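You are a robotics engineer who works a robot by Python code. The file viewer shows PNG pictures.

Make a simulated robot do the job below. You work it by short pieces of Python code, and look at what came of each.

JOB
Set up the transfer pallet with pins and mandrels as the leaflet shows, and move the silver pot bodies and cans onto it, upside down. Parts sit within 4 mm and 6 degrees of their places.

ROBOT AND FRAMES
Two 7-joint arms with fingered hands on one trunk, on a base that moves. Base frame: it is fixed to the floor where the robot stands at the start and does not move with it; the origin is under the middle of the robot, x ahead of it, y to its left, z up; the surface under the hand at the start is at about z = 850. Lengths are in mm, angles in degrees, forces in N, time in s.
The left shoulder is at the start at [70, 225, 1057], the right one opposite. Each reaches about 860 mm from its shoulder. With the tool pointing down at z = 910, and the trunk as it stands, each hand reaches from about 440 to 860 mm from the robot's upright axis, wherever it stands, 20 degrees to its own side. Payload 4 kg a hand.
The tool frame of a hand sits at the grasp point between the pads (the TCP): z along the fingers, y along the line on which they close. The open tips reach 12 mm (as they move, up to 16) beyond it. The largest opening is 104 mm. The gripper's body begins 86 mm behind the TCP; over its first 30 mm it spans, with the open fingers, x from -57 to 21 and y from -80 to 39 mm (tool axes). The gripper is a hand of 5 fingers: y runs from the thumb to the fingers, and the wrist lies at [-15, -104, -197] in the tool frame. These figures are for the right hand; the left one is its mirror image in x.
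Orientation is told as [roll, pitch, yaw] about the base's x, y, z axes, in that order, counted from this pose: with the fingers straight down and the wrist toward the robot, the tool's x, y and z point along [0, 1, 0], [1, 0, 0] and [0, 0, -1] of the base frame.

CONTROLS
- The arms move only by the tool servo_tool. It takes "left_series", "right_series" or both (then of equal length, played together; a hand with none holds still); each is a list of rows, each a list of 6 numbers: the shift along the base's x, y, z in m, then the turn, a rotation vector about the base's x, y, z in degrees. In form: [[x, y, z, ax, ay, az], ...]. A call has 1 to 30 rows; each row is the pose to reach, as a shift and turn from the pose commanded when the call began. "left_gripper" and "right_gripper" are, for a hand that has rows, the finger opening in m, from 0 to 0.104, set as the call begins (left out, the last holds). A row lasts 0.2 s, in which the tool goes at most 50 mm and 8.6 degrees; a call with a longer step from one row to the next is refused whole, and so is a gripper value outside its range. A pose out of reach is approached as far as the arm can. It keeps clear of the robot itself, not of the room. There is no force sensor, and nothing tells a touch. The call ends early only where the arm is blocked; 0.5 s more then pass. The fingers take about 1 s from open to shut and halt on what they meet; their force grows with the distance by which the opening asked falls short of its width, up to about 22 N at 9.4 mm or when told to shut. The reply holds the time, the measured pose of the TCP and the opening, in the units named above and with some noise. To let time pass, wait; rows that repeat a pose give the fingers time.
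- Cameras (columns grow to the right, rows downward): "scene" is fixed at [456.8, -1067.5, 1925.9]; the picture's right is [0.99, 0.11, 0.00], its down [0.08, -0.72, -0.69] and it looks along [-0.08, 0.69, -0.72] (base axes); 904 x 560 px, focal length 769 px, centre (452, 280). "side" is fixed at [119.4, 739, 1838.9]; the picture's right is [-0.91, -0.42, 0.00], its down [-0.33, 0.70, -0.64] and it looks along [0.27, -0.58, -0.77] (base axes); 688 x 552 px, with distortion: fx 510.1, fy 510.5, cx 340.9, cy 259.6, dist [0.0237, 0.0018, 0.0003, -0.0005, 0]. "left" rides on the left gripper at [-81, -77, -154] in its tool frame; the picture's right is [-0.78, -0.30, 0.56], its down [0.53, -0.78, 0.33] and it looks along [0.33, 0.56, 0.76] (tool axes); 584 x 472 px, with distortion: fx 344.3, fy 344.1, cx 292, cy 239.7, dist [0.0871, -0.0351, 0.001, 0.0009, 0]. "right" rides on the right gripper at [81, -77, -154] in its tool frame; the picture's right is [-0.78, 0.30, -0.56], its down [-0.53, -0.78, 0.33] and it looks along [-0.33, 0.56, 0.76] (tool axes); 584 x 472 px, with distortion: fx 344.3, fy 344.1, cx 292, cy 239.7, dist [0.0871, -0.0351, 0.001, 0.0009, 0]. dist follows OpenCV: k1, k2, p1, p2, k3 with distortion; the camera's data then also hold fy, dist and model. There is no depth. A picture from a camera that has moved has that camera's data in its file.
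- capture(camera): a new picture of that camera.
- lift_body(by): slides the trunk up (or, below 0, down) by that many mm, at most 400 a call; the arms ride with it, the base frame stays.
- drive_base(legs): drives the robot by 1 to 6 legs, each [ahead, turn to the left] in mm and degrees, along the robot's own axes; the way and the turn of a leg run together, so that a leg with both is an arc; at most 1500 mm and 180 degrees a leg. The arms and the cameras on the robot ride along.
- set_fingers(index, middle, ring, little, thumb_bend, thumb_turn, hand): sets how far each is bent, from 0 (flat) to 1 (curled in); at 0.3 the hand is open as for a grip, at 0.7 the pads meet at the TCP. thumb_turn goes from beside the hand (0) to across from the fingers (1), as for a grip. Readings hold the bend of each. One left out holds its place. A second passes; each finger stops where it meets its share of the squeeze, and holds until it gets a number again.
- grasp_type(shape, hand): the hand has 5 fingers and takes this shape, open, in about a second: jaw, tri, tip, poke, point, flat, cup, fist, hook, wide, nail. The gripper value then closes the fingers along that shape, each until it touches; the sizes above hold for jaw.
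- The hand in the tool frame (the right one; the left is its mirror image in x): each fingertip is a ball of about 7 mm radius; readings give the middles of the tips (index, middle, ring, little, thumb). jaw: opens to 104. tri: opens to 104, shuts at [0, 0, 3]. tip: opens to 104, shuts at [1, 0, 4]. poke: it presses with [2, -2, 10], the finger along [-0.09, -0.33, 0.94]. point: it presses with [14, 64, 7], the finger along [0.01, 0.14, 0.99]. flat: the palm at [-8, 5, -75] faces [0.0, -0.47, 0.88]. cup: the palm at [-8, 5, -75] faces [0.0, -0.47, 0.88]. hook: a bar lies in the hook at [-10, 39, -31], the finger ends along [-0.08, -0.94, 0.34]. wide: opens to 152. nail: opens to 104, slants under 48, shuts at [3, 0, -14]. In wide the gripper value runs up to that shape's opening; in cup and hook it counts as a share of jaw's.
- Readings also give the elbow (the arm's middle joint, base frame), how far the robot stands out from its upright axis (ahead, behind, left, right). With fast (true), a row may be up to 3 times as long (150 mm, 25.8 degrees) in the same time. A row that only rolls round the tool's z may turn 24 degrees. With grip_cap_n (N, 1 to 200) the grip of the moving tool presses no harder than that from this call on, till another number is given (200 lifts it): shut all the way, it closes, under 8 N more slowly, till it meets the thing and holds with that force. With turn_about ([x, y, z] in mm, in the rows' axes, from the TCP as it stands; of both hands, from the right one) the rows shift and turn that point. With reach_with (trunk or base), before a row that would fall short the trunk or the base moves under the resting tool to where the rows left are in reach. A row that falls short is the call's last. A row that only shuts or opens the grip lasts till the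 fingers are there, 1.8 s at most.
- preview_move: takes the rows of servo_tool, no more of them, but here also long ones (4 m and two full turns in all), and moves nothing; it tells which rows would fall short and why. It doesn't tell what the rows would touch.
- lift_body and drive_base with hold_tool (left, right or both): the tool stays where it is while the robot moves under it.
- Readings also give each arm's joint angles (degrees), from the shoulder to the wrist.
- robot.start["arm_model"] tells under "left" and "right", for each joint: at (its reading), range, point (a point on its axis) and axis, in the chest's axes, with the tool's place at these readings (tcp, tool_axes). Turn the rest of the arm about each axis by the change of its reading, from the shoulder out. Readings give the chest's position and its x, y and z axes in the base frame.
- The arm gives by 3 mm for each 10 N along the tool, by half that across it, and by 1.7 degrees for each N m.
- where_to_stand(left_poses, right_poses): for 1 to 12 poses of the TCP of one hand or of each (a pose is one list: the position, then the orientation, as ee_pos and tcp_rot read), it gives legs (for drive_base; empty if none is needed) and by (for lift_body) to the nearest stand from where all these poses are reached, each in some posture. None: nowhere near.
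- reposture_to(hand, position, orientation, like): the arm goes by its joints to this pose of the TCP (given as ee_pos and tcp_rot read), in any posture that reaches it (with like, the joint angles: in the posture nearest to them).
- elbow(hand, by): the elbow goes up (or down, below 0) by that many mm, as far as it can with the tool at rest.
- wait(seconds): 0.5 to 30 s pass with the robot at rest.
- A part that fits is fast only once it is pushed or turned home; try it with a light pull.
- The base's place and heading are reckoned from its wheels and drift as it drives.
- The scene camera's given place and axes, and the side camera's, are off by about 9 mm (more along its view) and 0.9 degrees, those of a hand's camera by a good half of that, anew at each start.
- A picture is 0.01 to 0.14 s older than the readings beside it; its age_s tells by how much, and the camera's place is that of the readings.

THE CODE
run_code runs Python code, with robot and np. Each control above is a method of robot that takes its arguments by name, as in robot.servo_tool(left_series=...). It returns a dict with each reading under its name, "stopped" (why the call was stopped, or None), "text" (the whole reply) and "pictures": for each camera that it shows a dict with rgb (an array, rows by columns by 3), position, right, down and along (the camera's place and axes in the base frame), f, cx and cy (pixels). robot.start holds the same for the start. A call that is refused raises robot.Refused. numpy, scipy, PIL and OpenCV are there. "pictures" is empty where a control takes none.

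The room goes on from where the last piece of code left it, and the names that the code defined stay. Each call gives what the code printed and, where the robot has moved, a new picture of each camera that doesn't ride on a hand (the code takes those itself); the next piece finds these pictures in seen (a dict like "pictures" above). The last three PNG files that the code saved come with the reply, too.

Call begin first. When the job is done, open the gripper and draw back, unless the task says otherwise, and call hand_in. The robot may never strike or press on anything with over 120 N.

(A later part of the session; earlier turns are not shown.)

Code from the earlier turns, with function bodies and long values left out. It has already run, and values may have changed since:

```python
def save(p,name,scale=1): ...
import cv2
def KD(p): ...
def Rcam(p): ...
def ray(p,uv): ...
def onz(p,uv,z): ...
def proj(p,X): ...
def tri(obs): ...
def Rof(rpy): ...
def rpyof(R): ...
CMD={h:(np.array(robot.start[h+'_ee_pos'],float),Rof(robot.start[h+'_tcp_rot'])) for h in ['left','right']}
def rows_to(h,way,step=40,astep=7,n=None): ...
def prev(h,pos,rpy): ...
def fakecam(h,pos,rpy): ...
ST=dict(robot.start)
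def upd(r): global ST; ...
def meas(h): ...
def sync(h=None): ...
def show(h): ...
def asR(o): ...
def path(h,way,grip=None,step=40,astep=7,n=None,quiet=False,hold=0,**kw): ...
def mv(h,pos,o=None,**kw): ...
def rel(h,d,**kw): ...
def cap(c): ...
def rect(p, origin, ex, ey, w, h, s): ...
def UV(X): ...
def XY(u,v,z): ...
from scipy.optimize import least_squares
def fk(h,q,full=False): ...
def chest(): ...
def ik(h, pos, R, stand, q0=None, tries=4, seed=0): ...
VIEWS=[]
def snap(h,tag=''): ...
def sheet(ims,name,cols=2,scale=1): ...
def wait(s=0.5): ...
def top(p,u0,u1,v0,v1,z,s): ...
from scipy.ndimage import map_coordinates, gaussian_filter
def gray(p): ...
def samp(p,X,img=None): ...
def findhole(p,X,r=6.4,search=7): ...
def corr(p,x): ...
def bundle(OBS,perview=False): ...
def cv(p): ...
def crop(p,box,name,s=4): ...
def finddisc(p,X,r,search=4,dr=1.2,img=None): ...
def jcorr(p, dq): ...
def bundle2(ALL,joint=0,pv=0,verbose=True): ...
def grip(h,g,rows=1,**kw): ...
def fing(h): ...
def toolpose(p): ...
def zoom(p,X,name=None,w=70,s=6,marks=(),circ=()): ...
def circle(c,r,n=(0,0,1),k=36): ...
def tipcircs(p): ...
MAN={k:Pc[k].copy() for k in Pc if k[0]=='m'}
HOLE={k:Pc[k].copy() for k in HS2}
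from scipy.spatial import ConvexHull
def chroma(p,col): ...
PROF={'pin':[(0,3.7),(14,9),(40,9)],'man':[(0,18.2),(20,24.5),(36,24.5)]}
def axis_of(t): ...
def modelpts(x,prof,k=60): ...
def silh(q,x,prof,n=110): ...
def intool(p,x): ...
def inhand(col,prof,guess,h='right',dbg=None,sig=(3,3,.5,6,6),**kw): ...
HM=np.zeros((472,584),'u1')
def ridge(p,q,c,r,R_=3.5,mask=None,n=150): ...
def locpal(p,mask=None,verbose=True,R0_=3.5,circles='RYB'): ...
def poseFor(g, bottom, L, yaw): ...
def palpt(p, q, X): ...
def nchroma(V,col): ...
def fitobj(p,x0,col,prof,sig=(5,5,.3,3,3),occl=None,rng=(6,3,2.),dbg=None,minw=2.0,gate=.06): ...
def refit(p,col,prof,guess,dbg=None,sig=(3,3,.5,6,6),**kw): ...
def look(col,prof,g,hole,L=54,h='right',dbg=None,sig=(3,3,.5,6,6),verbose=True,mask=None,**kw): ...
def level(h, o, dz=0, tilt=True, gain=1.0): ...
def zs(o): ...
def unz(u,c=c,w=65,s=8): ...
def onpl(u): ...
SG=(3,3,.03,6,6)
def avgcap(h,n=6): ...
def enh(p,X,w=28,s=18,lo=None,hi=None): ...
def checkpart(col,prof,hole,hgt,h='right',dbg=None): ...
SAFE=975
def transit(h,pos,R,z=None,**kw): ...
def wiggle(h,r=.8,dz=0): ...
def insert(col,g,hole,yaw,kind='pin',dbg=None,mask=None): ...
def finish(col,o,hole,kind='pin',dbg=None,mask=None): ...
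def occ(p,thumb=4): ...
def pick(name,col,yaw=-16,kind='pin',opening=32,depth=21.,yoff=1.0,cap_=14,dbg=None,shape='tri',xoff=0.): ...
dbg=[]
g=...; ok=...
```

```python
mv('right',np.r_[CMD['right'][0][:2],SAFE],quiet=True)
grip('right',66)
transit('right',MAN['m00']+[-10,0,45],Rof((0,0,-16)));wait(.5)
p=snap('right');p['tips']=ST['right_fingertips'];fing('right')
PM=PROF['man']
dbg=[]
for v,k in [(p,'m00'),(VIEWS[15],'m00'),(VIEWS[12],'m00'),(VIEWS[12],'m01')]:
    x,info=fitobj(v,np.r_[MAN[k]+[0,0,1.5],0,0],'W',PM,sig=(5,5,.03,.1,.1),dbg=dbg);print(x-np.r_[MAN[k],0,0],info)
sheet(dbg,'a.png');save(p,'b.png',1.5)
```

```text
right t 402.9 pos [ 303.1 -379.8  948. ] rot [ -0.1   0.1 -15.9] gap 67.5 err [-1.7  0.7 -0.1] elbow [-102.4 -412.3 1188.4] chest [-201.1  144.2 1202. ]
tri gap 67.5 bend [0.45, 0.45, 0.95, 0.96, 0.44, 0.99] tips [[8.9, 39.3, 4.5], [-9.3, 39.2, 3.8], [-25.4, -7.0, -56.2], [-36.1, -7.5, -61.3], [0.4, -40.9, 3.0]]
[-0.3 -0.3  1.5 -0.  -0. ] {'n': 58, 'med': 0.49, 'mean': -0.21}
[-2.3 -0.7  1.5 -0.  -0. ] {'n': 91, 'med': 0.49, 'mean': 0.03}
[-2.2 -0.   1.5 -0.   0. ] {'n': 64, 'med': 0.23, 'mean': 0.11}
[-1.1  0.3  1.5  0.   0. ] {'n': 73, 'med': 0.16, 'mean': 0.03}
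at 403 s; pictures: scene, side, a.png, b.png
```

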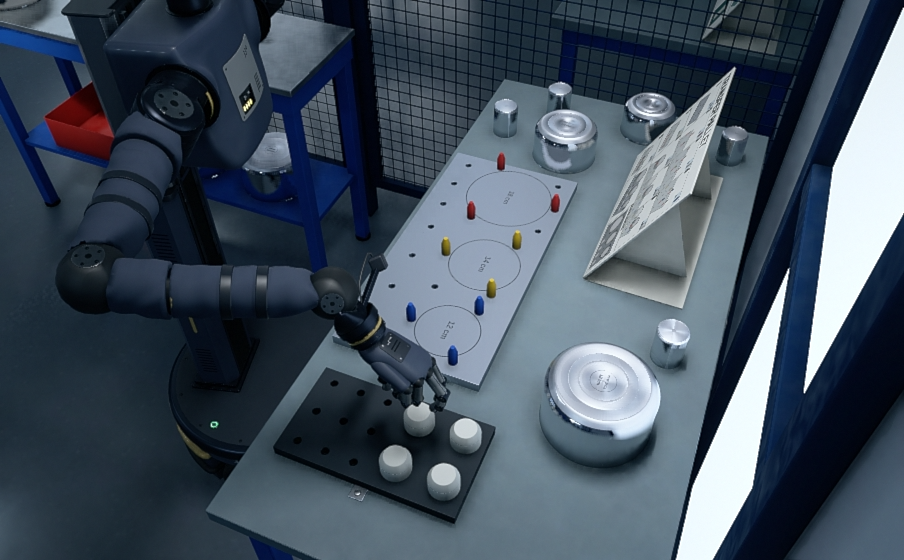

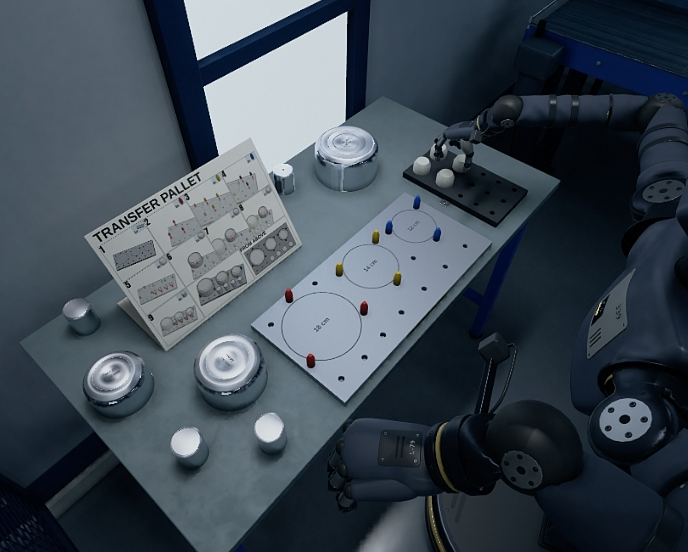

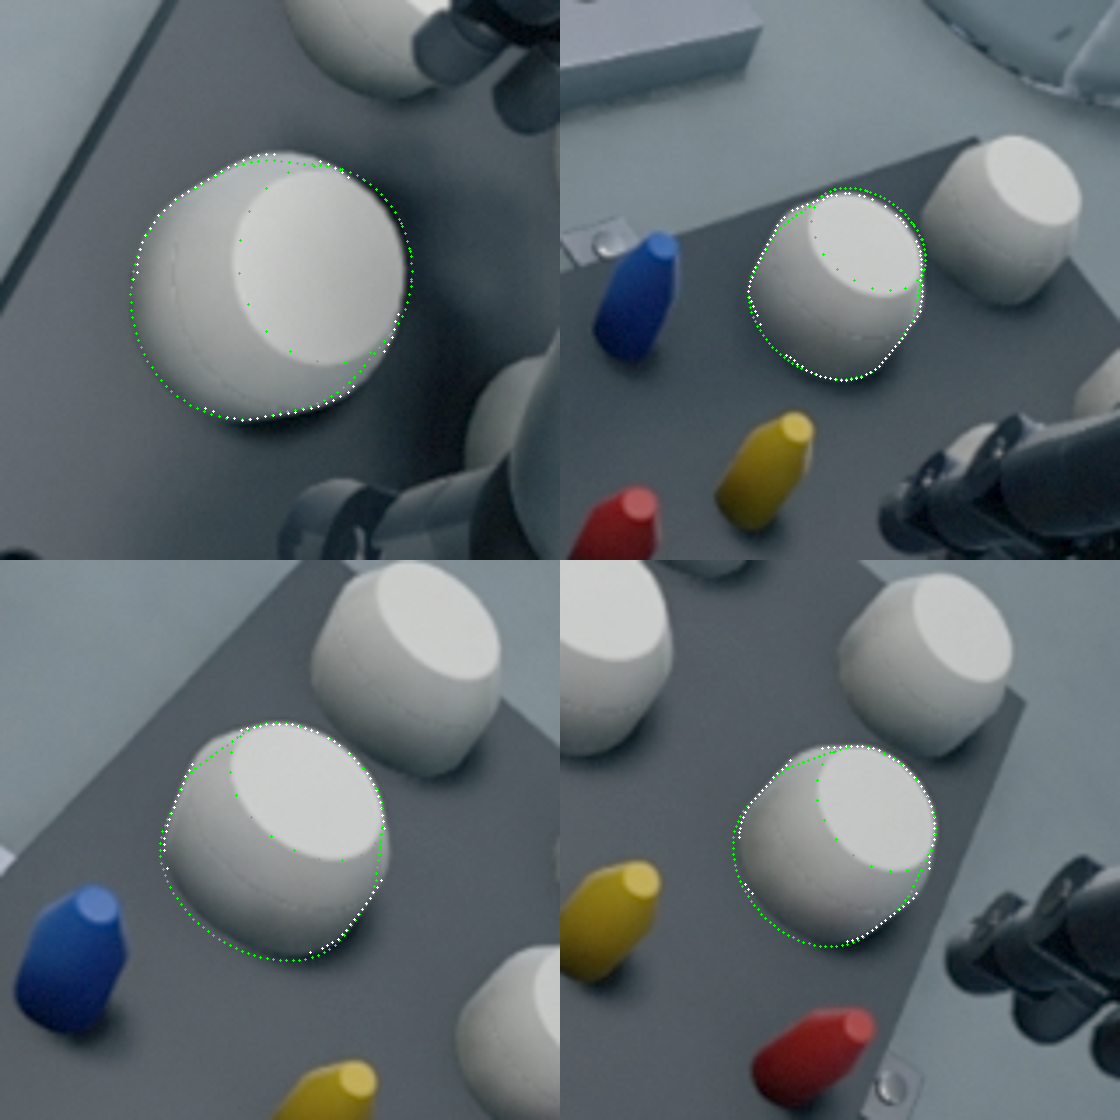

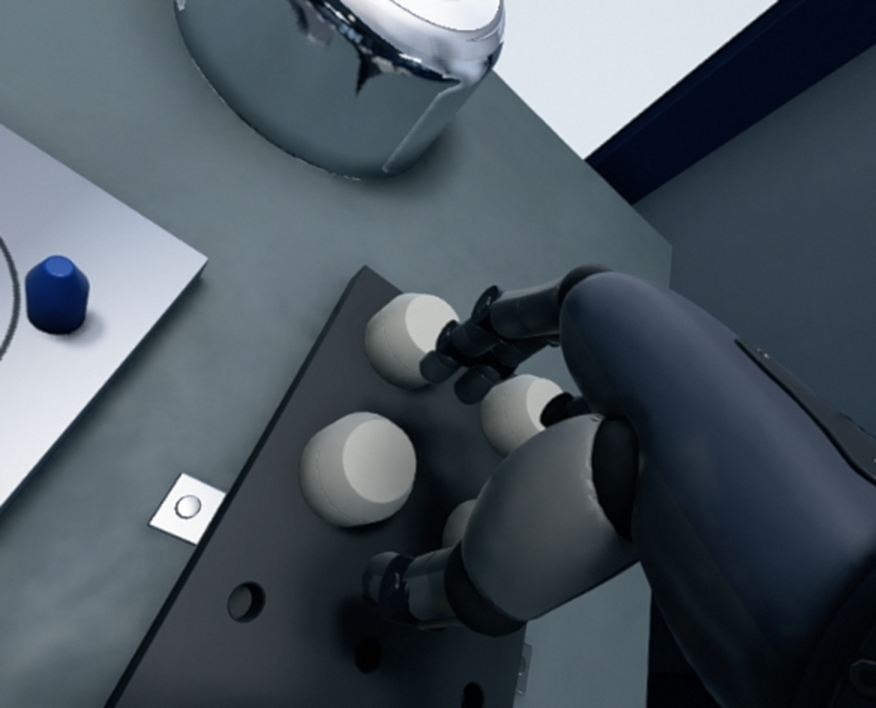

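```python
def edges_gray(p,q,x,prof,R_=4,sign=1):
    ia,ib,w,P,N=silh(q,x,prof,n=120);ts=np.arange(-R_,R_+.01,.25);S=P[:,None]+N[:,None]*ts[None,:,None]
    V=map_coordinates(gaussian_filter(gray(p),.5),[S[...,1],S[...,0]],order=1);G=-np.gradient(V,axis=1)*4*sign
    j=G.argmax(1);g=G.max(1);Gp=np.clip(G-.75*g[:,None],0,None)*(np.abs(ts[None]-ts[j][:,None])<1.3);t=(Gp*ts).sum(1)/(Gp.sum(1)+1e-9)
    ok=(g>4)&(j>0)&(j<len(ts)-1);return (P+N*t[:,None])[ok]
def hulldist(q,x,prof,E):
    uv=proj(q,modelpts(x,prof));eq=ConvexHull(uv).equations;return (E@eq[:,:2].T+eq[:,2]).max(1)
sets=[]
for v,k in [(p,'m00'),(VIEWS[15],'m00'),(VIEWS[12],'m00'),(VIEWS[12],'m01'),(VIEWS[14],'m00'),(VIEWS[14],'m10'),(VIEWS[13],'m00'),(VIEWS[13],'m10'),(VIEWS[11],'m10')]:
    d=finddisc(cv(v),MAN[k]+[0,0,1],18.1,dr=2)
    if d: sets.append((v,np.r_[d['X'],0,0]));print(k,d['X']-MAN[k],round(d['r'],2),round(d['rms'],2))
pr=np.array([12,24.,34])
for R_ in (4,2.5,2):
    prof=[(0,18.1),(pr[0],pr[1]),(pr[2],pr[1])]
    Es=[edges_gray(v,cv(v),x,prof,R_) for v,x in sets]
    oo=least_squares(lambda t:np.concatenate([hulldist(cv(v),x,[(0,18.1),(t[0],t[1]),(t[2],t[1])],E) for (v,x),E in zip(sets,Es)]),pr,loss='cauchy',f_scale=.3);pr=oo.x;print(np.round(pr,2).tolist(),np.median(np.abs(oo.fun)))
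prof=[(0,18.1),(pr[0],pr[1]),(pr[2],pr[1])]
sheet([zoom(v,x[:3]-[0,0,18],None,w=55,s=5,circ=[circle(x[:3]-[0,0,d],r) for d,r in prof]) for v,x in sets[:4]],'a.png')
```

```text
m00 [-1.1  0.8  1. ] 17.9 0.43
m00 [-4.8 -1.1  1. ] 18.08 0.4
m00 [-1.6 -0.1  1. ] 18.03 0.34
m01 [-0.6 -0.1  1. ] 18.08 0.27
m00 [0.5 0.6 1. ] 18.17 0.46
m10 [1.2 0.4 1. ] 17.96 0.36
m00 [-1.7 -0.7  1. ] 17.78 0.08
m10 [ 0.  -0.9  1. ] 18.31 0.58
m10 [1.  0.7 1. ] 18.04 0.32
[12.1, 24.43, 32.25] 0.1957176960378888
[12.15, 24.44, 32.13] 0.18732722500868704
[12.15, 24.44, 32.15] 0.1851357754754872
at 403 s; pictures: a.png
```

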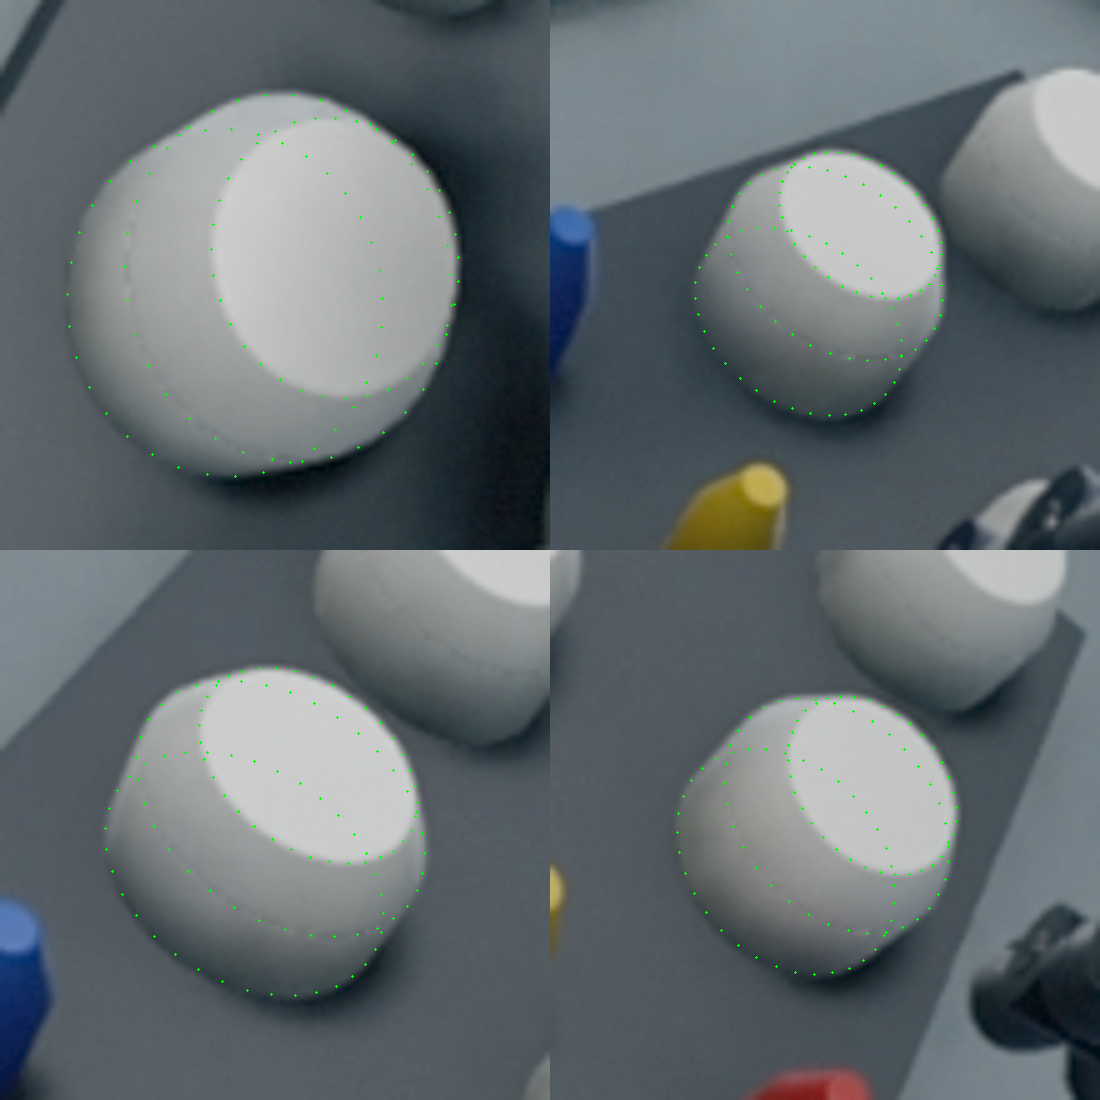

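```python
PROF['man']=[(0,18.2),(12.2,24.6),(32.2,24.6)];PM=PROF['man']
def fitman(p,x0,sig,mask=None,rng=(5,2.5,1.75),dbg=None,prof=None,minw=3):
    prof=prof or PM
    q=cv(p);A=gaussian_filter(p['rgb'].astype(float),(.5,.5,0));x0=np.array(x0,float);x=x0.copy()
    for R_ in rng:
        ia,ib,w,P,N=silh(q,x,prof,n=120)
        keep=~((ia<60)&(ib<60));ia,ib,w,P,N=ia[keep],ib[keep],w[keep],P[keep],N[keep]
        uv=proj(q,modelpts(x,prof))[:60];T=np.roll(uv,-1,0)-np.roll(uv,1,0);Nt=np.c_[T[:,1],-T[:,0]];Nt/=np.linalg.norm(Nt,axis=1)[:,None]
        ns=len(ia);ia=np.r_[ia,np.arange(60)];ib=np.r_[ib,np.arange(60)];w=np.r_[w,np.zeros(60)];P=np.r_[P,uv];N=np.r_[N,Nt]
        ts=np.arange(-R_-.5,R_+.51,.25);S=P[:,None]+N[:,None]*ts[None,:,None]
        V=np.stack([map_coordinates(A[...,c],[S[...,1],S[...,0]],order=1) for c in range(3)],-1)
        G=np.linalg.norm(V[:,4:]-V[:,:-4],axis=-1);tt=ts[2:-2]
        j=G.argmax(1);i=np.arange(len(j));g=G[i,j]
        Gp=np.clip(G-.75*g[:,None],0,None)*(np.abs(tt[None]-tt[j][:,None])<1.3);t=(Gp*tt).sum(1)/(Gp.sum(1)+1e-9)
        ok=(g>minw)&(j>0)&(j<len(tt)-1);E=P+N*t[:,None]
        if mask is not None: ok&=map_coordinates(mask,[P[:,1],P[:,0]],order=0)==0
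        def f(y):
            uv=proj(q,modelpts(y,prof));Q=uv[ia]*(1-w[:,None])+uv[ib]*w[:,None]
            r=((Q-E)*N).sum(1)[ok]/.4;r=np.sign(r)*np.sqrt(np.log1p(r*r))
            return np.r_[r,(y-x0)/np.array(sig)*2]
        x=least_squares(f,x).x
    uv=proj(q,modelpts(x,prof));Q=uv[ia]*(1-w[:,None])+uv[ib]*w[:,None];r=((Q-E)*N).sum(1)
    info=dict(n=int(ok.sum()),top=int(ok[ns:].sum()),med=round(float(np.median(np.abs(r[ok]))),2),mean=round(float(np.median(r[:ns][ok[:ns]])),2))
    if dbg is not None:
        c=np.round(proj(q,x[:3]-[0,0,16])).astype(int);W=80;s=3.5;box=(c[0]-W,c[1]-W,c[0]+W,c[1]+W)
        im=(255*(crop(p,box,None,s)/255.)**.65).astype('u1')
        T=lambda u:tuple(int(round(v)) for v in (u-np.array(box[:2])+.5)*s-.5)
        for u in Q: cv2.circle(im,T(u),1,(0,200,0),-1)
        for u in E[ok]: cv2.circle(im,T(u),1,(255,0,0),-1)
        dbg.append(im)
    return x,info
ZM=901.3
X=np.r_[MAN['m00'][:2],ZM];R=Rof((0,0,18));off=np.array([0,0.5,0])
mv('right',X+[0,0,25],R);wait(.5)
dbg=[]
for dz in (-20,-20,0):
    p=snap('right');p['tips']=ST['right_fingertips'];P,Rt=toolpose(p)
    x,info=fitman(p,np.r_[X+[0,0,P[2]-CMD['right'][0][2]],0,0],(5,5,.03,.1,.1),dbg=dbg)
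    d=x[:3]-Rt@off-P;d[2]=0;print('  pick',x,intool(p,x)[0],info,round(P[2]-CMD['right'][0][2],1))
    if np.linalg.norm(d)>5: break
    X[:2]=x[:2]
    rel('right',d+[0,0,dz],step=10,quiet=True);wait(.5)
dbg.append(snap('right'));sheet(dbg,'a.png');show('right')
```

```text
right t 405.3 pos [ 315.1 -380.9  925. ] rot [-0.1 -0.2 18. ] gap 67.5 err [ 0.3 -0.4 -1.3] elbow [ -88.2 -409.5 1175.9] chest [-201.2  144.1 1201.9]
  pick [ 315.5 -383.1  900.6    0.     0. ] [-1.6 -0.2 25. ] {'n': 141, 'top': 57, 'med': 0.41, 'mean': -0.44} -0.7
  pick [ 314.6 -381.5  900.8    0.     0. ] [-0.2 -0.1  5. ] {'n': 139, 'top': 58, 'med': 0.45, 'mean': -0.65} -0.5
  pick [ 314.6 -381.4  900.9    0.    -0. ] [  0.3  -0.1 -15. ] {'n': 127, 'top': 49, 'med': 0.52, 'mean': -0.6} -0.4
right t 410.3 pos [ 313.7 -382.2  885.2] rot [-0.1 -0.2 18. ] gap 67.5 err [ 0.1  0.4 -1.1] elbow [ -79.8 -407.7 1165.3] chest [-201.2  144.1 1201.9]
at 410 s; pictures: scene, side, a.png
```

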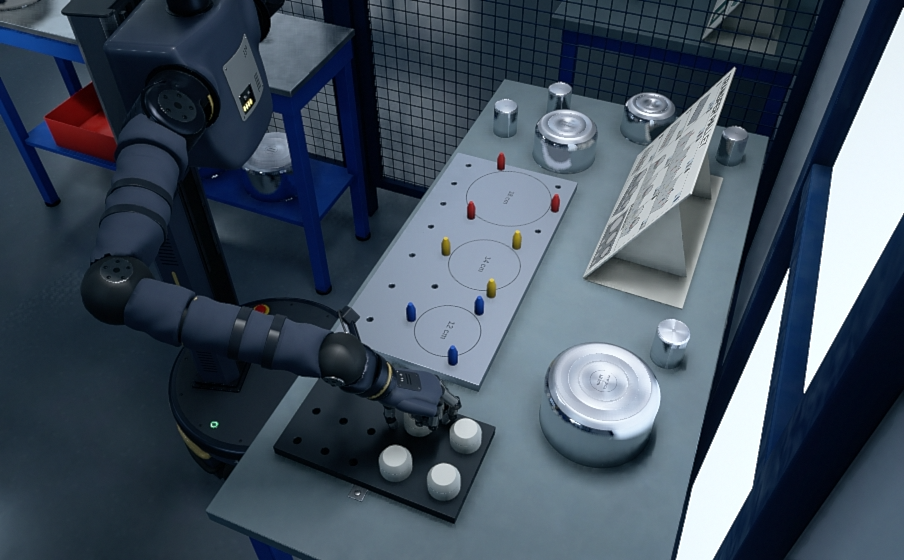

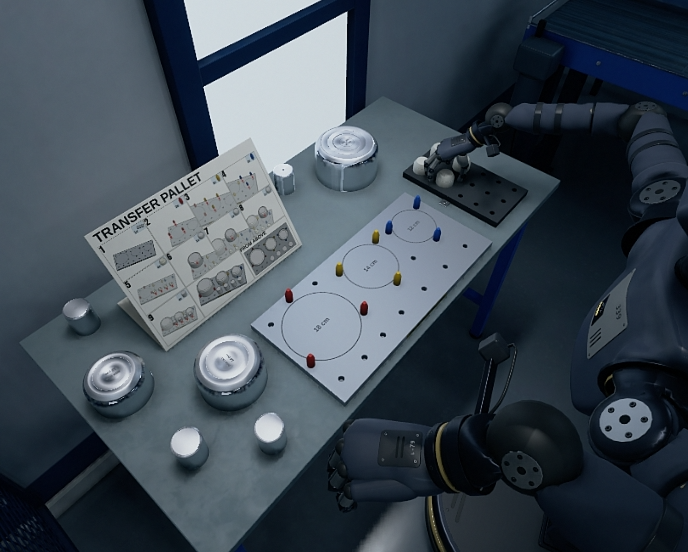

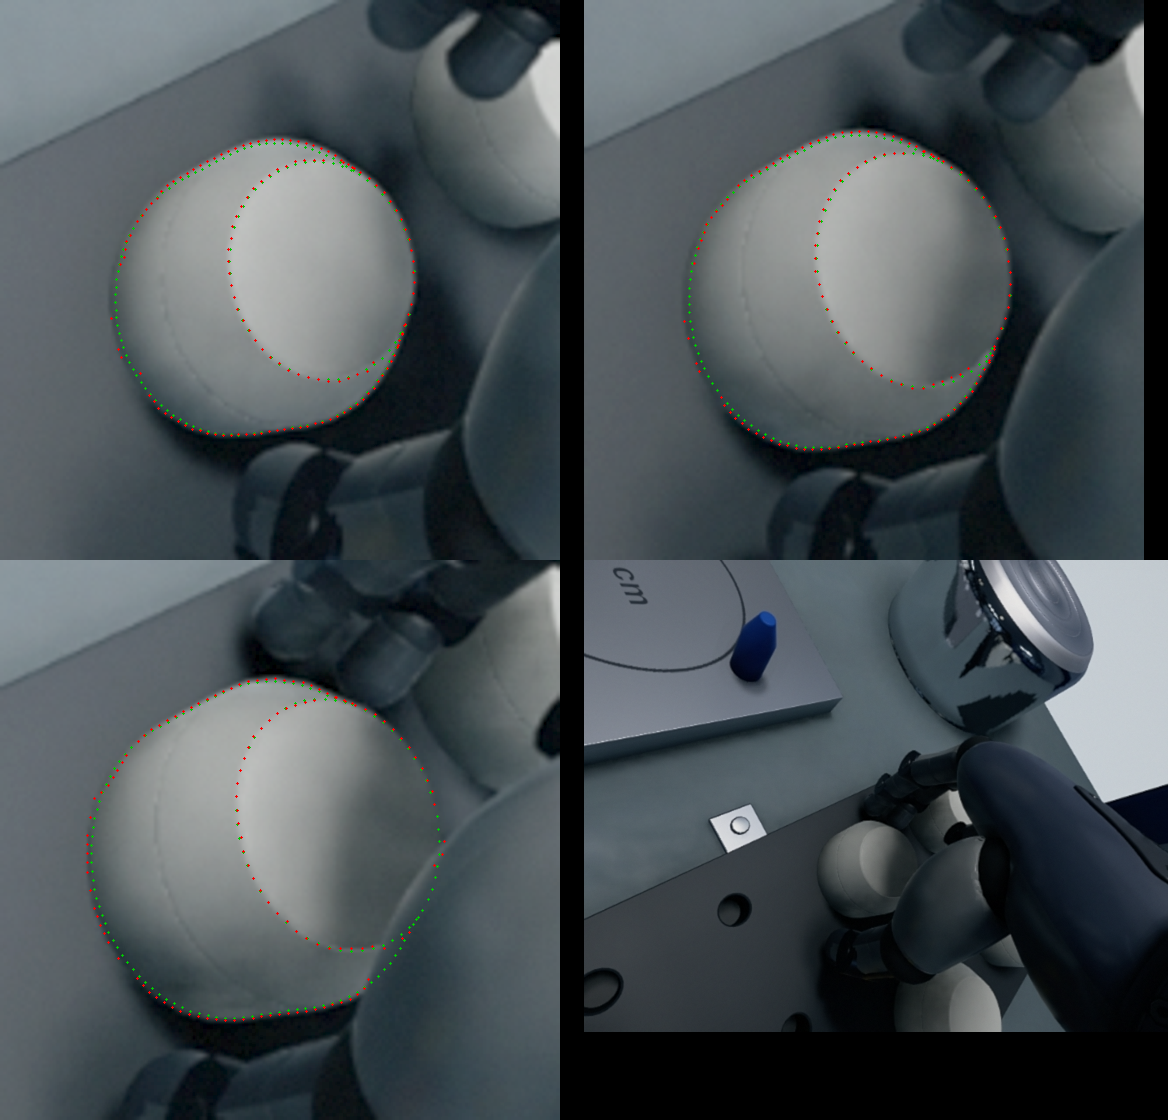

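```python
vs=VIEWS[-4:]
for zt in (901.3,903,905):
    sets=[]
    for v in vs[:3]:
        P,Rt=toolpose(v);d=finddisc(cv(v),np.r_[X[:2],zt+P[2]-v['cmd'][0][2]],18.1,dr=1.5)
        if d: sets.append((v,np.r_[d['X'],0,0]));print('  ',d['X'],round(d['r'],2),round(d['rms'],2))
    pr=np.array([12,24.6,33])
    for R_ in (3,2):
        prof=[(0,18.1),(pr[0],pr[1]),(pr[2],pr[1])]
        Es=[edges_gray(v,cv(v),x,prof,R_) for v,x in sets]
        oo=least_squares(lambda t:np.concatenate([hulldist(cv(v),x,[(0,18.1),(t[0],t[1]),(t[2],t[1])],E) for (v,x),E in zip(sets,Es)]),pr,loss='cauchy',f_scale=.3);pr=oo.x
    print(zt,np.round(pr,2).tolist(),np.median(np.abs(oo.fun)))
grip('right',0,grip_cap_n=16);wait(.5);fing('right')
p1=snap('right')
path('right',[(CMD['right'][0]+[0,0,24],None)],step=4);wait(.5);fing('right')
p2=snap('right');p2['tips']=ST['right_fingertips']
rel('right',[0,0,SAFE-CMD['right'][0][2]],step=20);wait(.5)
p3=snap('right');p3['tips']=ST['right_fingertips']
sheet([crop(v,(190,220,370,420),None,3) for v in (p1,p2,p3)]+[p3],'a.png')
```

```text
[ 315.7 -383.   900.6] 18.42 0.24
   [ 314.7 -381.4  900.8] 18.35 0.26
   [ 314.7 -381.4  900.9] 18.25 0.46
901.3 [11.93, 24.9, 33.08] 0.2432694791513086
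   [ 314.7 -382.4  902.3] 18.25 0.33
   [ 313.7 -380.9  902.5] 18.16 0.32
   [ 313.5 -380.8  902.6] 18.04 0.45
903 [11.82, 24.64, 32.62] 0.2225579841633305
   [ 313.7 -381.8  904.3] 18.05 0.36
   [ 312.5 -380.2  904.5] 17.94 0.34
   [ 312.1 -380.1  904.6] 17.83 0.42
905 [11.64, 24.33, 29.9] 0.2730743628808767
tri gap 40.6 bend [0.55, 0.55, 0.98, 0.99, 0.55, 1.0] tips [[9.4, 26.8, 2.8], [-10.0, 26.8, 2.7], [-25.2, -8.0, -59.6], [-36.0, -8.7, -65.8], [0.7, -30.0, 3.9]]
right t 413.9 pos [ 313.  -381.3  910.3] rot [-0.1 -0.2 18. ] gap 40.2 err [-0.6  1.3  0. ] elbow [ -83.5 -408.8 1172.4] chest [-201.3  144.  1201.9]
tri gap 40.2 bend [0.55, 0.55, 1.0, 1.0, 0.54, 1.0] tips [[9.7, 26.2, 4.7], [-9.4, 25.7, 3.7], [-25.4, -4.7, -64.9], [-37.2, -6.1, -70.5], [0.7, -30.0, 3.9]]
right t 415.7 pos [ 314.2 -381.8  975.3] rot [-0.2  0.2 17.9] gap 40.2 err [0.6 0.8 0.3] elbow [ -93.5 -411.9 1186.4] chest [-201.3  144.1 1201.9]
at 416 s; pictures: scene, side, a.png
```

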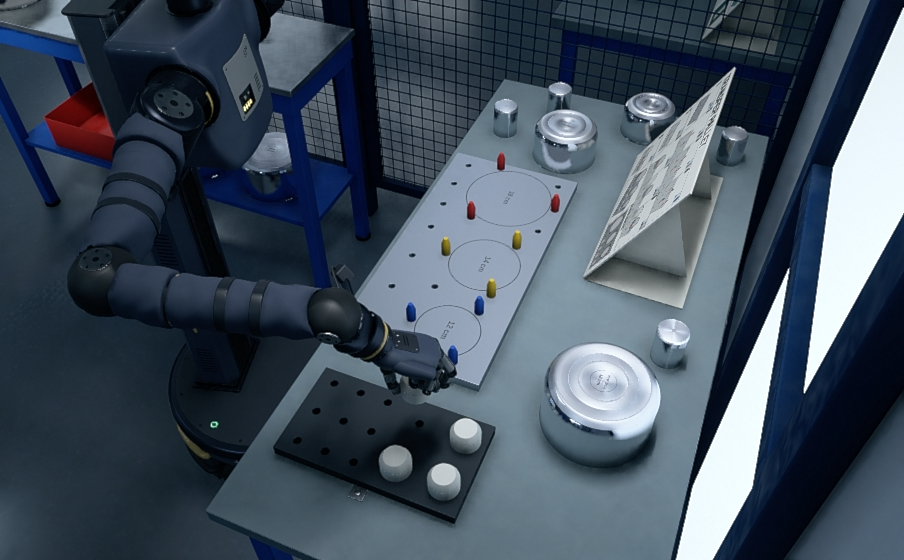

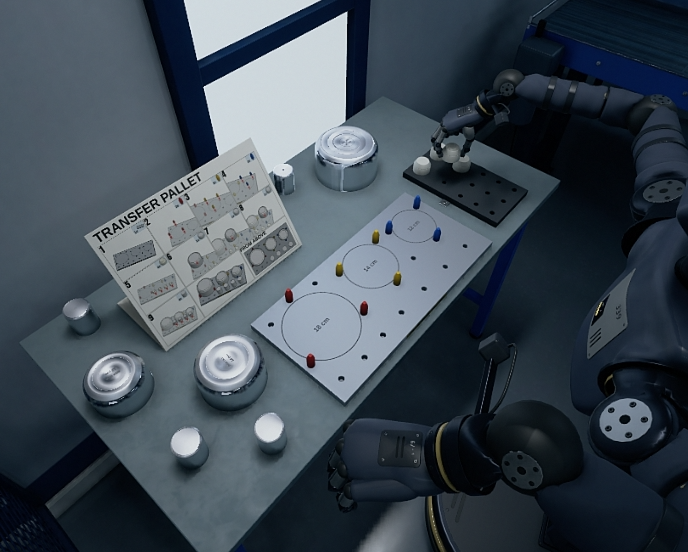

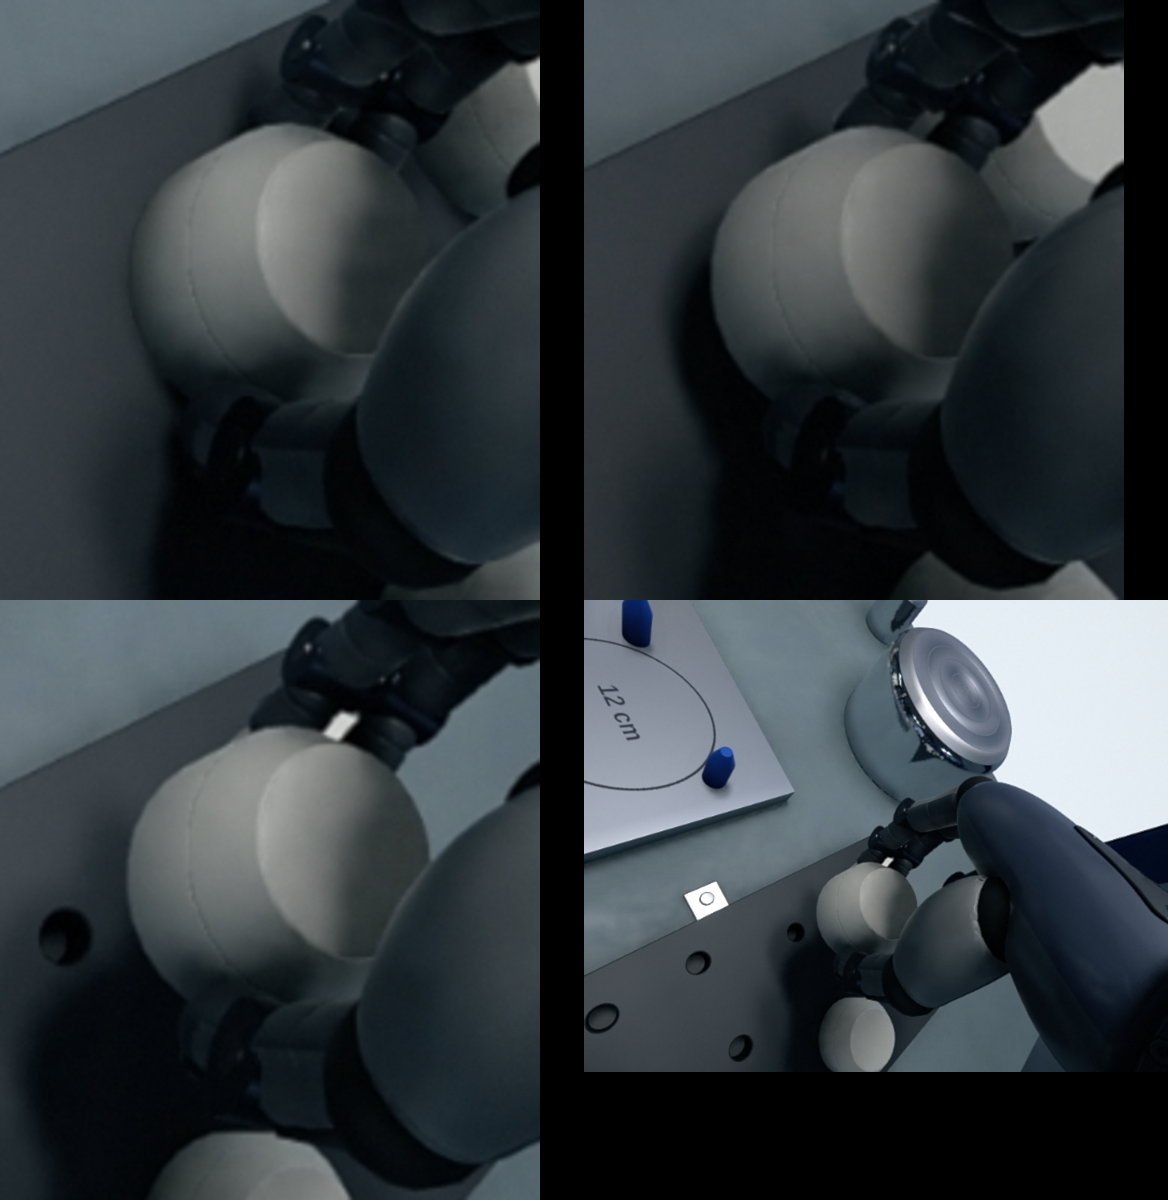

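```python
PROF['man']=[(0,18.2),(11.9,24.75),(32.9,24.75)];PM=PROF['man'];ZM=902.0
MM=np.zeros((472,584),'u1');cv2.fillPoly(MM,[np.array([(375,275),(328,300),(311,332),(304,347),(258,344),(243,353),(243,400),(300,472),(584,472),(584,275)],'i4')],1)
HMM=HM.copy();cv2.circle(HMM,(285,308),58,1,-1);cv2.circle(HMM,(270,365),32,1,-1);cv2.circle(HMM,(300,245),32,1,-1)
fitpin=fitobj
def fitobj(p,x0,col,prof,sig=(5,5,.3,3,3),occl=None,dbg=None,**kw):
    if col=='W': return fitman(p,x0,sig,mask=MM if ST['right_finger_gap']<52 else None,dbg=dbg,prof=prof)
    return fitpin(p,x0,col,prof,sig=sig,occl=occl,dbg=dbg,**kw)
dbg=[]
for v in (p2,p3): x,g=refit(v,'W',PM,[0,0,-15.7,0,0],dbg=dbg,sig=SG)
Pt,Rt=poseFor(g,HOLE['M1']+[0,0,34],32.9,-8);transit('right',Pt,Rt);wait(.5)
o=look('W',PM,g,'M1',L=46.9,sig=SG,mask=HMM,dbg=dbg);dbg.append(o['p']);sheet(dbg,'a.png');print(ST['right_joint angles'])
```

```text
obj [ 313.9 -381.1  926.3    0.6   -0.6] tool [  0.2  -0.2 -15.7] [-0.9  0.7] {'n': 98, 'top': 42, 'med': 0.17, 'mean': -0.07}
obj [ 313.5 -380.7  989.9    1.    -0.4] tool [  0.2  -0.2 -15.7] [-0.9  0.7] {'n': 97, 'top': 41, 'med': 0.16, 'mean': -0.07}
right t 419.5 pos [268.7  88.5 916.4] rot [-1.1 -0.6 -7.7] gap 40.4 err [-0.   1.  -2.4] elbow [ 149.8 -214.8 1090.1] chest [-198.9  143.  1200.6]
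  tool [  0.5  -0.4 -15.7  -0.4   0.4] tilt [-0.2  0.6] stub-hole [-0.51, 1.27, 18.82] {'n': 91, 'top': 41, 'med': 0.19, 'mean': -0.0} loc [-0.0, -0.3, -1.3] 139 ['d6'] gap 40.4
[67.6, 26.5, -83.9, 120.4, 32.8, -101.1, 92.3]
at 420 s; pictures: scene, side, a.png
```

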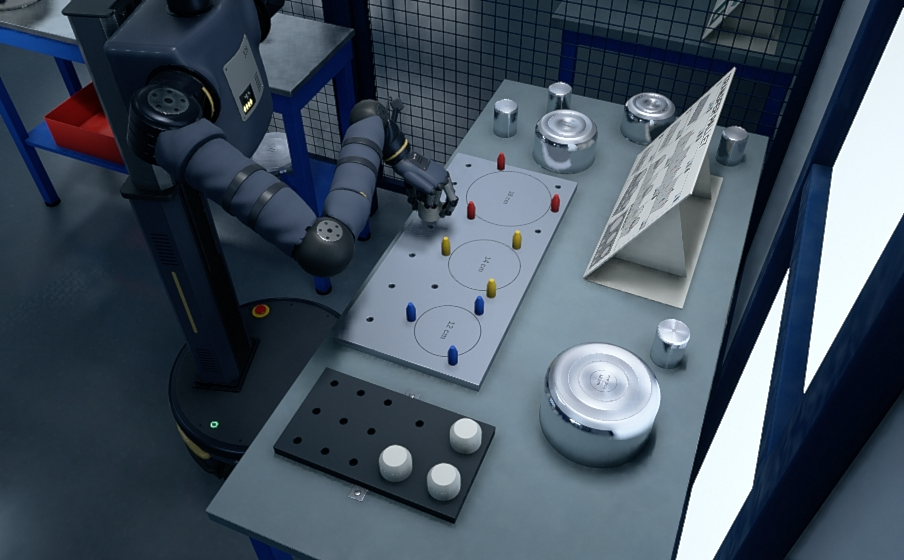

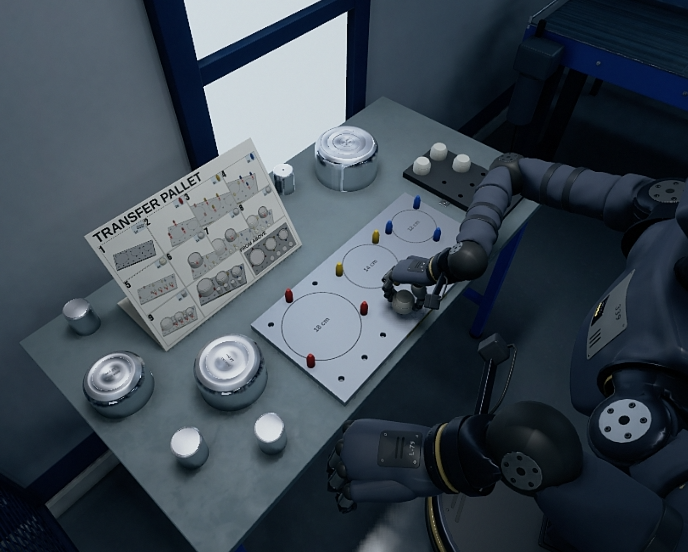

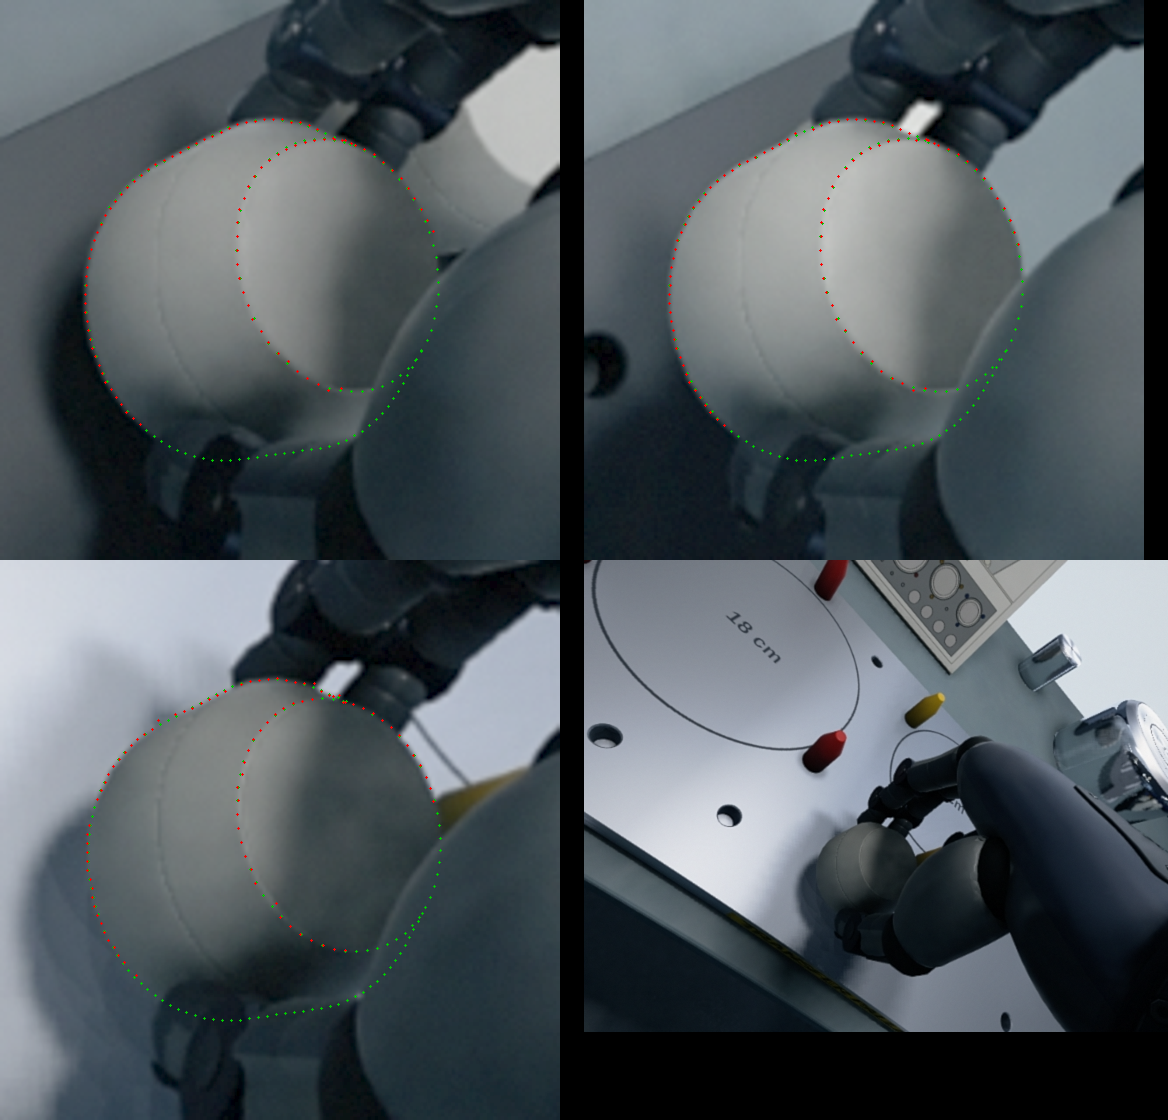

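```python
dbg=[]
o,ok=insert('W',o['g'],'M1',-8,kind='man',dbg=dbg,mask=HMM);sheet(dbg+[snap('right')],'a.png')
```

```text
tool [  0.5  -0.3 -15.7  -0.4   0.7] tilt [-0.   0.1] stub-hole [0.37, 1.85, 19.36] {'n': 94, 'top': 42, 'med': 0.15, 'mean': -0.01} loc [-0.8, 0.8, -1.0] 135 ['d6'] gap 40.4
  tool [  0.6  -0.4 -15.7  -0.1   0.5] tilt [-0.2  0.4] stub-hole [0.05, -0.28, 9.87] {'n': 90, 'top': 41, 'med': 0.13, 'mean': -0.06} loc [-0.8, -1.3, -0.2] 125 ['d6'] gap 40.4
  tool [  0.6  -0.4 -15.7   0.    0.4] tilt [0.2 0.1] stub-hole [-0.13, 0.3, 2.74] {'n': 91, 'top': 42, 'med': 0.15, 'mean': -0.03} loc [-1.1, -0.5, -0.8] 121 ['d6'] gap 40.4
  tool [  0.6  -0.5 -15.7   0.    0.3] tilt [0.3 0.1] stub-hole [-0.18, -0.62, -3.93] {'n': 86, 'top': 42, 'med': 0.16, 'mean': -0.04} loc [-0.4, 0.1, -2.2] 121 ['d6'] gap 40.4
   defl 1.4
  tool [  0.6  -0.5 -15.7  -0.1   0.5] tilt [0.4 0. ] stub-hole [-0.17, -0.43, -6.63] {'n': 89, 'top': 42, 'med': 0.19, 'mean': -0.05} loc [-0.0, 1.3, -0.6] 123 ['d6'] gap 40.4
   defl -0.4
  tool [  0.5  -0.3 -15.7   0.2   0.3] tilt [0.1 0.2] stub-hole [-0.03, -0.54, -14.24] {'n': 97, 'top': 42, 'med': 0.17, 'mean': -0.09} loc [-0.5, 1.0, -2.3] 125 ['d6'] gap 40.3
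   defl 3.9
  placed M1 top-hole [-0.19, -0.35, 33.37] tilt [0.1 0.1] {'n': 152, 'top': 55, 'med': 0.15, 'mean': 0.04}
at 432 s; pictures: scene, side, a.png
```

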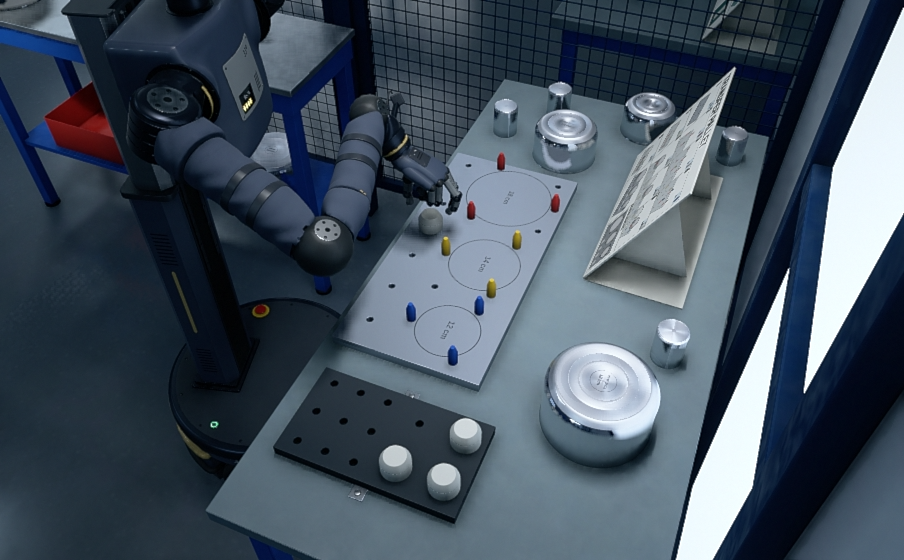

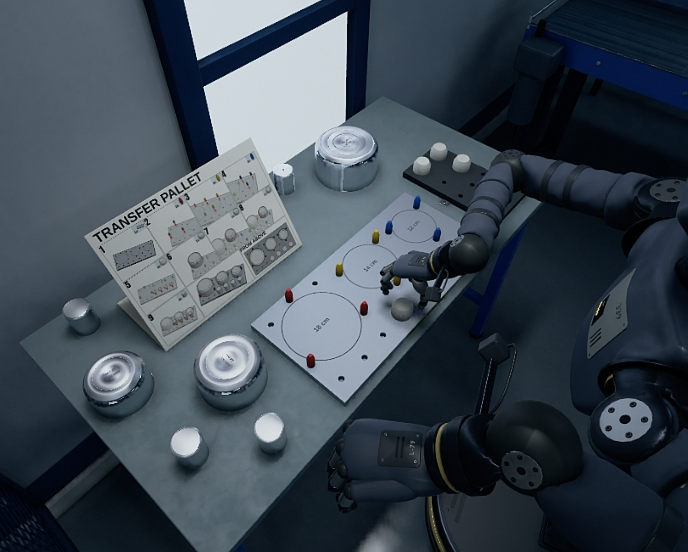

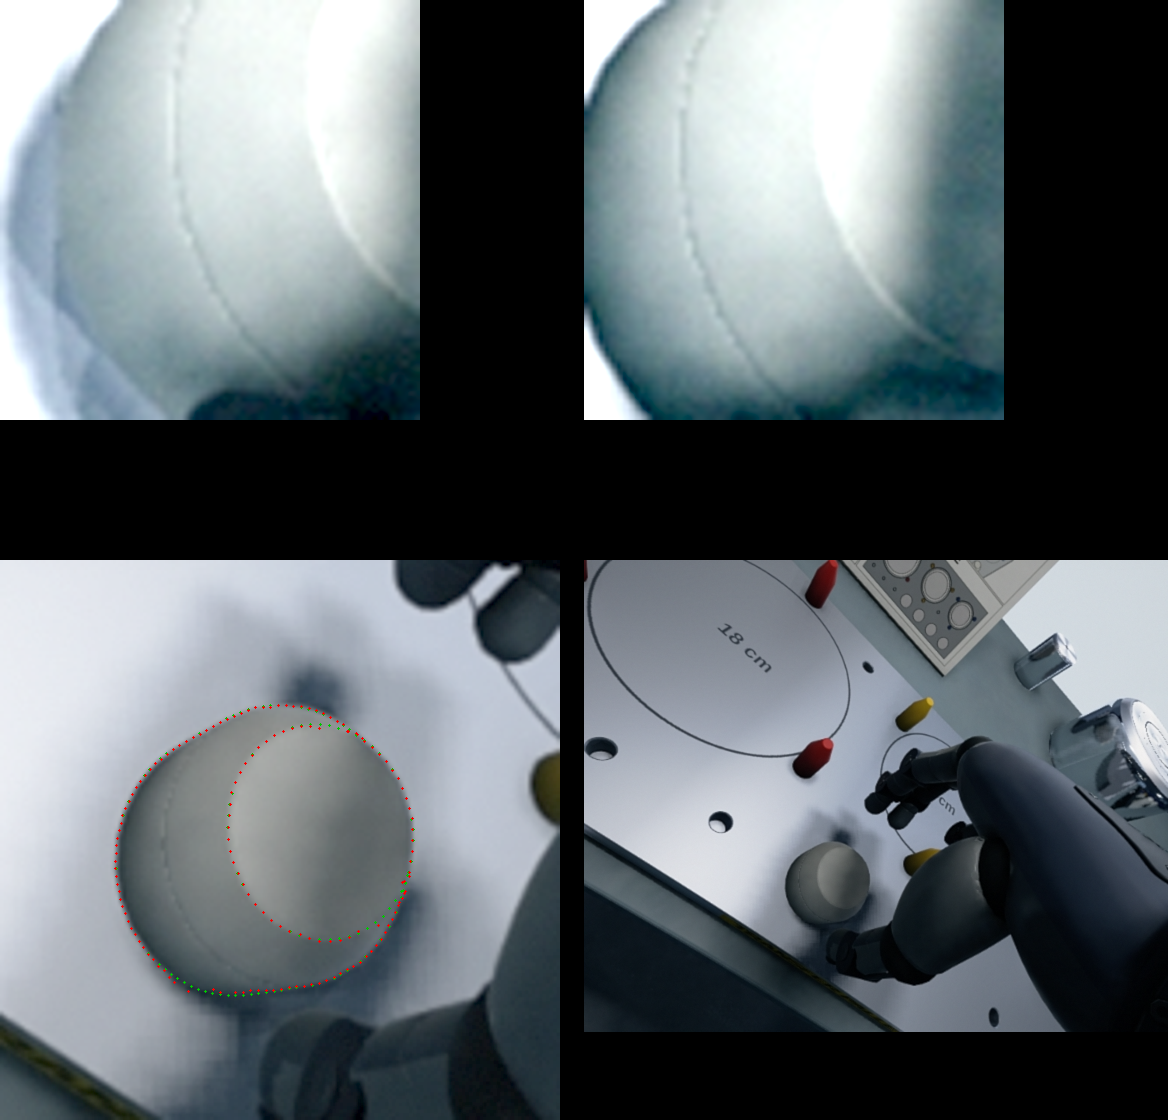

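```python
for k in MAN: MAN[k]=np.r_[MAN[k][:2]+[.5,-.6],ZM-2.3]
dbg=[]
g=pick('m01','W',yaw=-50,kind='man',opening=64,depth=13.7,yoff=0.,cap_=16,dbg=dbg)
o,ok=insert('W',g,'M2',-18,kind='man',dbg=dbg,mask=HMM);sheet([dbg[0],dbg[-1],snap('right')],'a.png',cols=3,scale=.7);print(ST['right_joint angles'])
```

```text
tri gap 62.8 bend [0.45, 0.46, 0.95, 0.96, 0.46, 1.0] tips [[8.6, 39.6, 3.7], [-8.6, 39.1, 3.9], [-25.1, -6.5, -55.7], [-36.2, -7.6, -62.3], [-0.6, -38.2, 3.2]]
  pick [-1.2  1.3 20. ] {'n': 157, 'top': 57, 'med': 0.15, 'mean': -0.06} -0.4
  pick [-0.2  1.2  2. ] {'n': 154, 'top': 57, 'med': 0.16, 'mean': -0.02} -1.2
  pick [  0.3   0.1 -15.7] {'n': 138, 'top': 53, 'med': 0.18, 'mean': 0.07} -1.6
obj [ 290.8 -463.1  922.5    0.9   -0.7] tool [  0.7   0.1 -15.7] [0.2 1.1] {'n': 97, 'top': 42, 'med': 0.13, 'mean': -0.0} gap 39.6
tri gap 39.6 bend [0.55, 0.55, 1.0, 1.0, 0.55, 1.0] tips [[8.6, 26.2, 5.2], [-9.0, 27.5, 3.5], [-25.6, -5.0, -65.0], [-37.4, -6.9, -71.0], [0.3, -30.6, 2.7]]
  tool [  1.1  -0.4 -15.7   0.4   0.7] tilt [-0.1  0.5] stub-hole [-0.58, 1.71, 18.51] {'n': 99, 'top': 44, 'med': 0.11, 'mean': -0.01} loc [-1.0, 0.1, -2.0] 142 [] gap 39.5
  tool [  0.5  -0.4 -15.7   0.6   0.7] tilt [-0.   0.1] stub-hole [0.05, -0.16, 10.01] {'n': 90, 'top': 42, 'med': 0.13, 'mean': -0.01} loc [-0.1, 0.8, -1.8] 138 [] gap 39.2
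  tool [  0.5  -0.4 -15.7   0.6   0.6] tilt [-0.1  0.1] stub-hole [0.48, 0.64, 2.72] {'n': 92, 'top': 42, 'med': 0.15, 'mean': 0.01} loc [-1.3, 1.6, -0.7] 136 [] gap 39.2
  tool [  0.5  -0.4 -15.7   0.6   0.7] tilt [-0.1  0.1] stub-hole [0.4, 0.52, 2.82] {'n': 92, 'top': 43, 'med': 0.14, 'mean': -0.01} loc [-1.3, 1.6, -0.8] 134 [] gap 39.2
  tool [  0.5  -0.4 -15.7   0.5   0.7] tilt [-0.1 -0.1] stub-hole [-0.48, -0.54, 2.58] {'n': 92, 'top': 42, 'med': 0.15, 'mean': -0.01} loc [0.7, -0.3, -1.9] 136 [] gap 39.2
  tool [  0.2  -0.4 -15.7   0.6   1.1] tilt [ 0.4 -0.1] stub-hole [-0.63, 0.37, -4.69] {'n': 87, 'top': 42, 'med': 0.16, 'mean': -0.05} loc [0.1, 1.7, -0.5] 134 [] gap 38.8
   defl -1.1
  tool [  0.9  -0.4 -15.7   1.1   0.9] tilt [0.2 0.6] stub-hole [-0.22, 0.44, -7.01] {'n': 87, 'top': 44, 'med': 0.14, 'mean': -0.01} loc [-0.3, 1.2, -1.0] 134 [] gap 38.6
   defl -0.4
  tool [  0.9  -0.1 -15.7   1.    1.1] tilt [0.5 0.3] stub-hole [0.0, 0.06, -13.85] {'n': 100, 'top': 44, 'med': 0.12, 'mean': -0.0} loc [-0.2, -0.0, -1.2] 133 [] gap 39.1
   defl 2.9
  placed M2 top-hole [0.21, 0.18, 32.5] tilt [ 0. -0.] {'n': 151, 'top': 54, 'med': 0.14, 'mean': -0.04}
[67.8, 41.5, -83.1, 131.8, 35.0, -103.0, 99.9]
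at 464 s; pictures: scene, side, a.png
```

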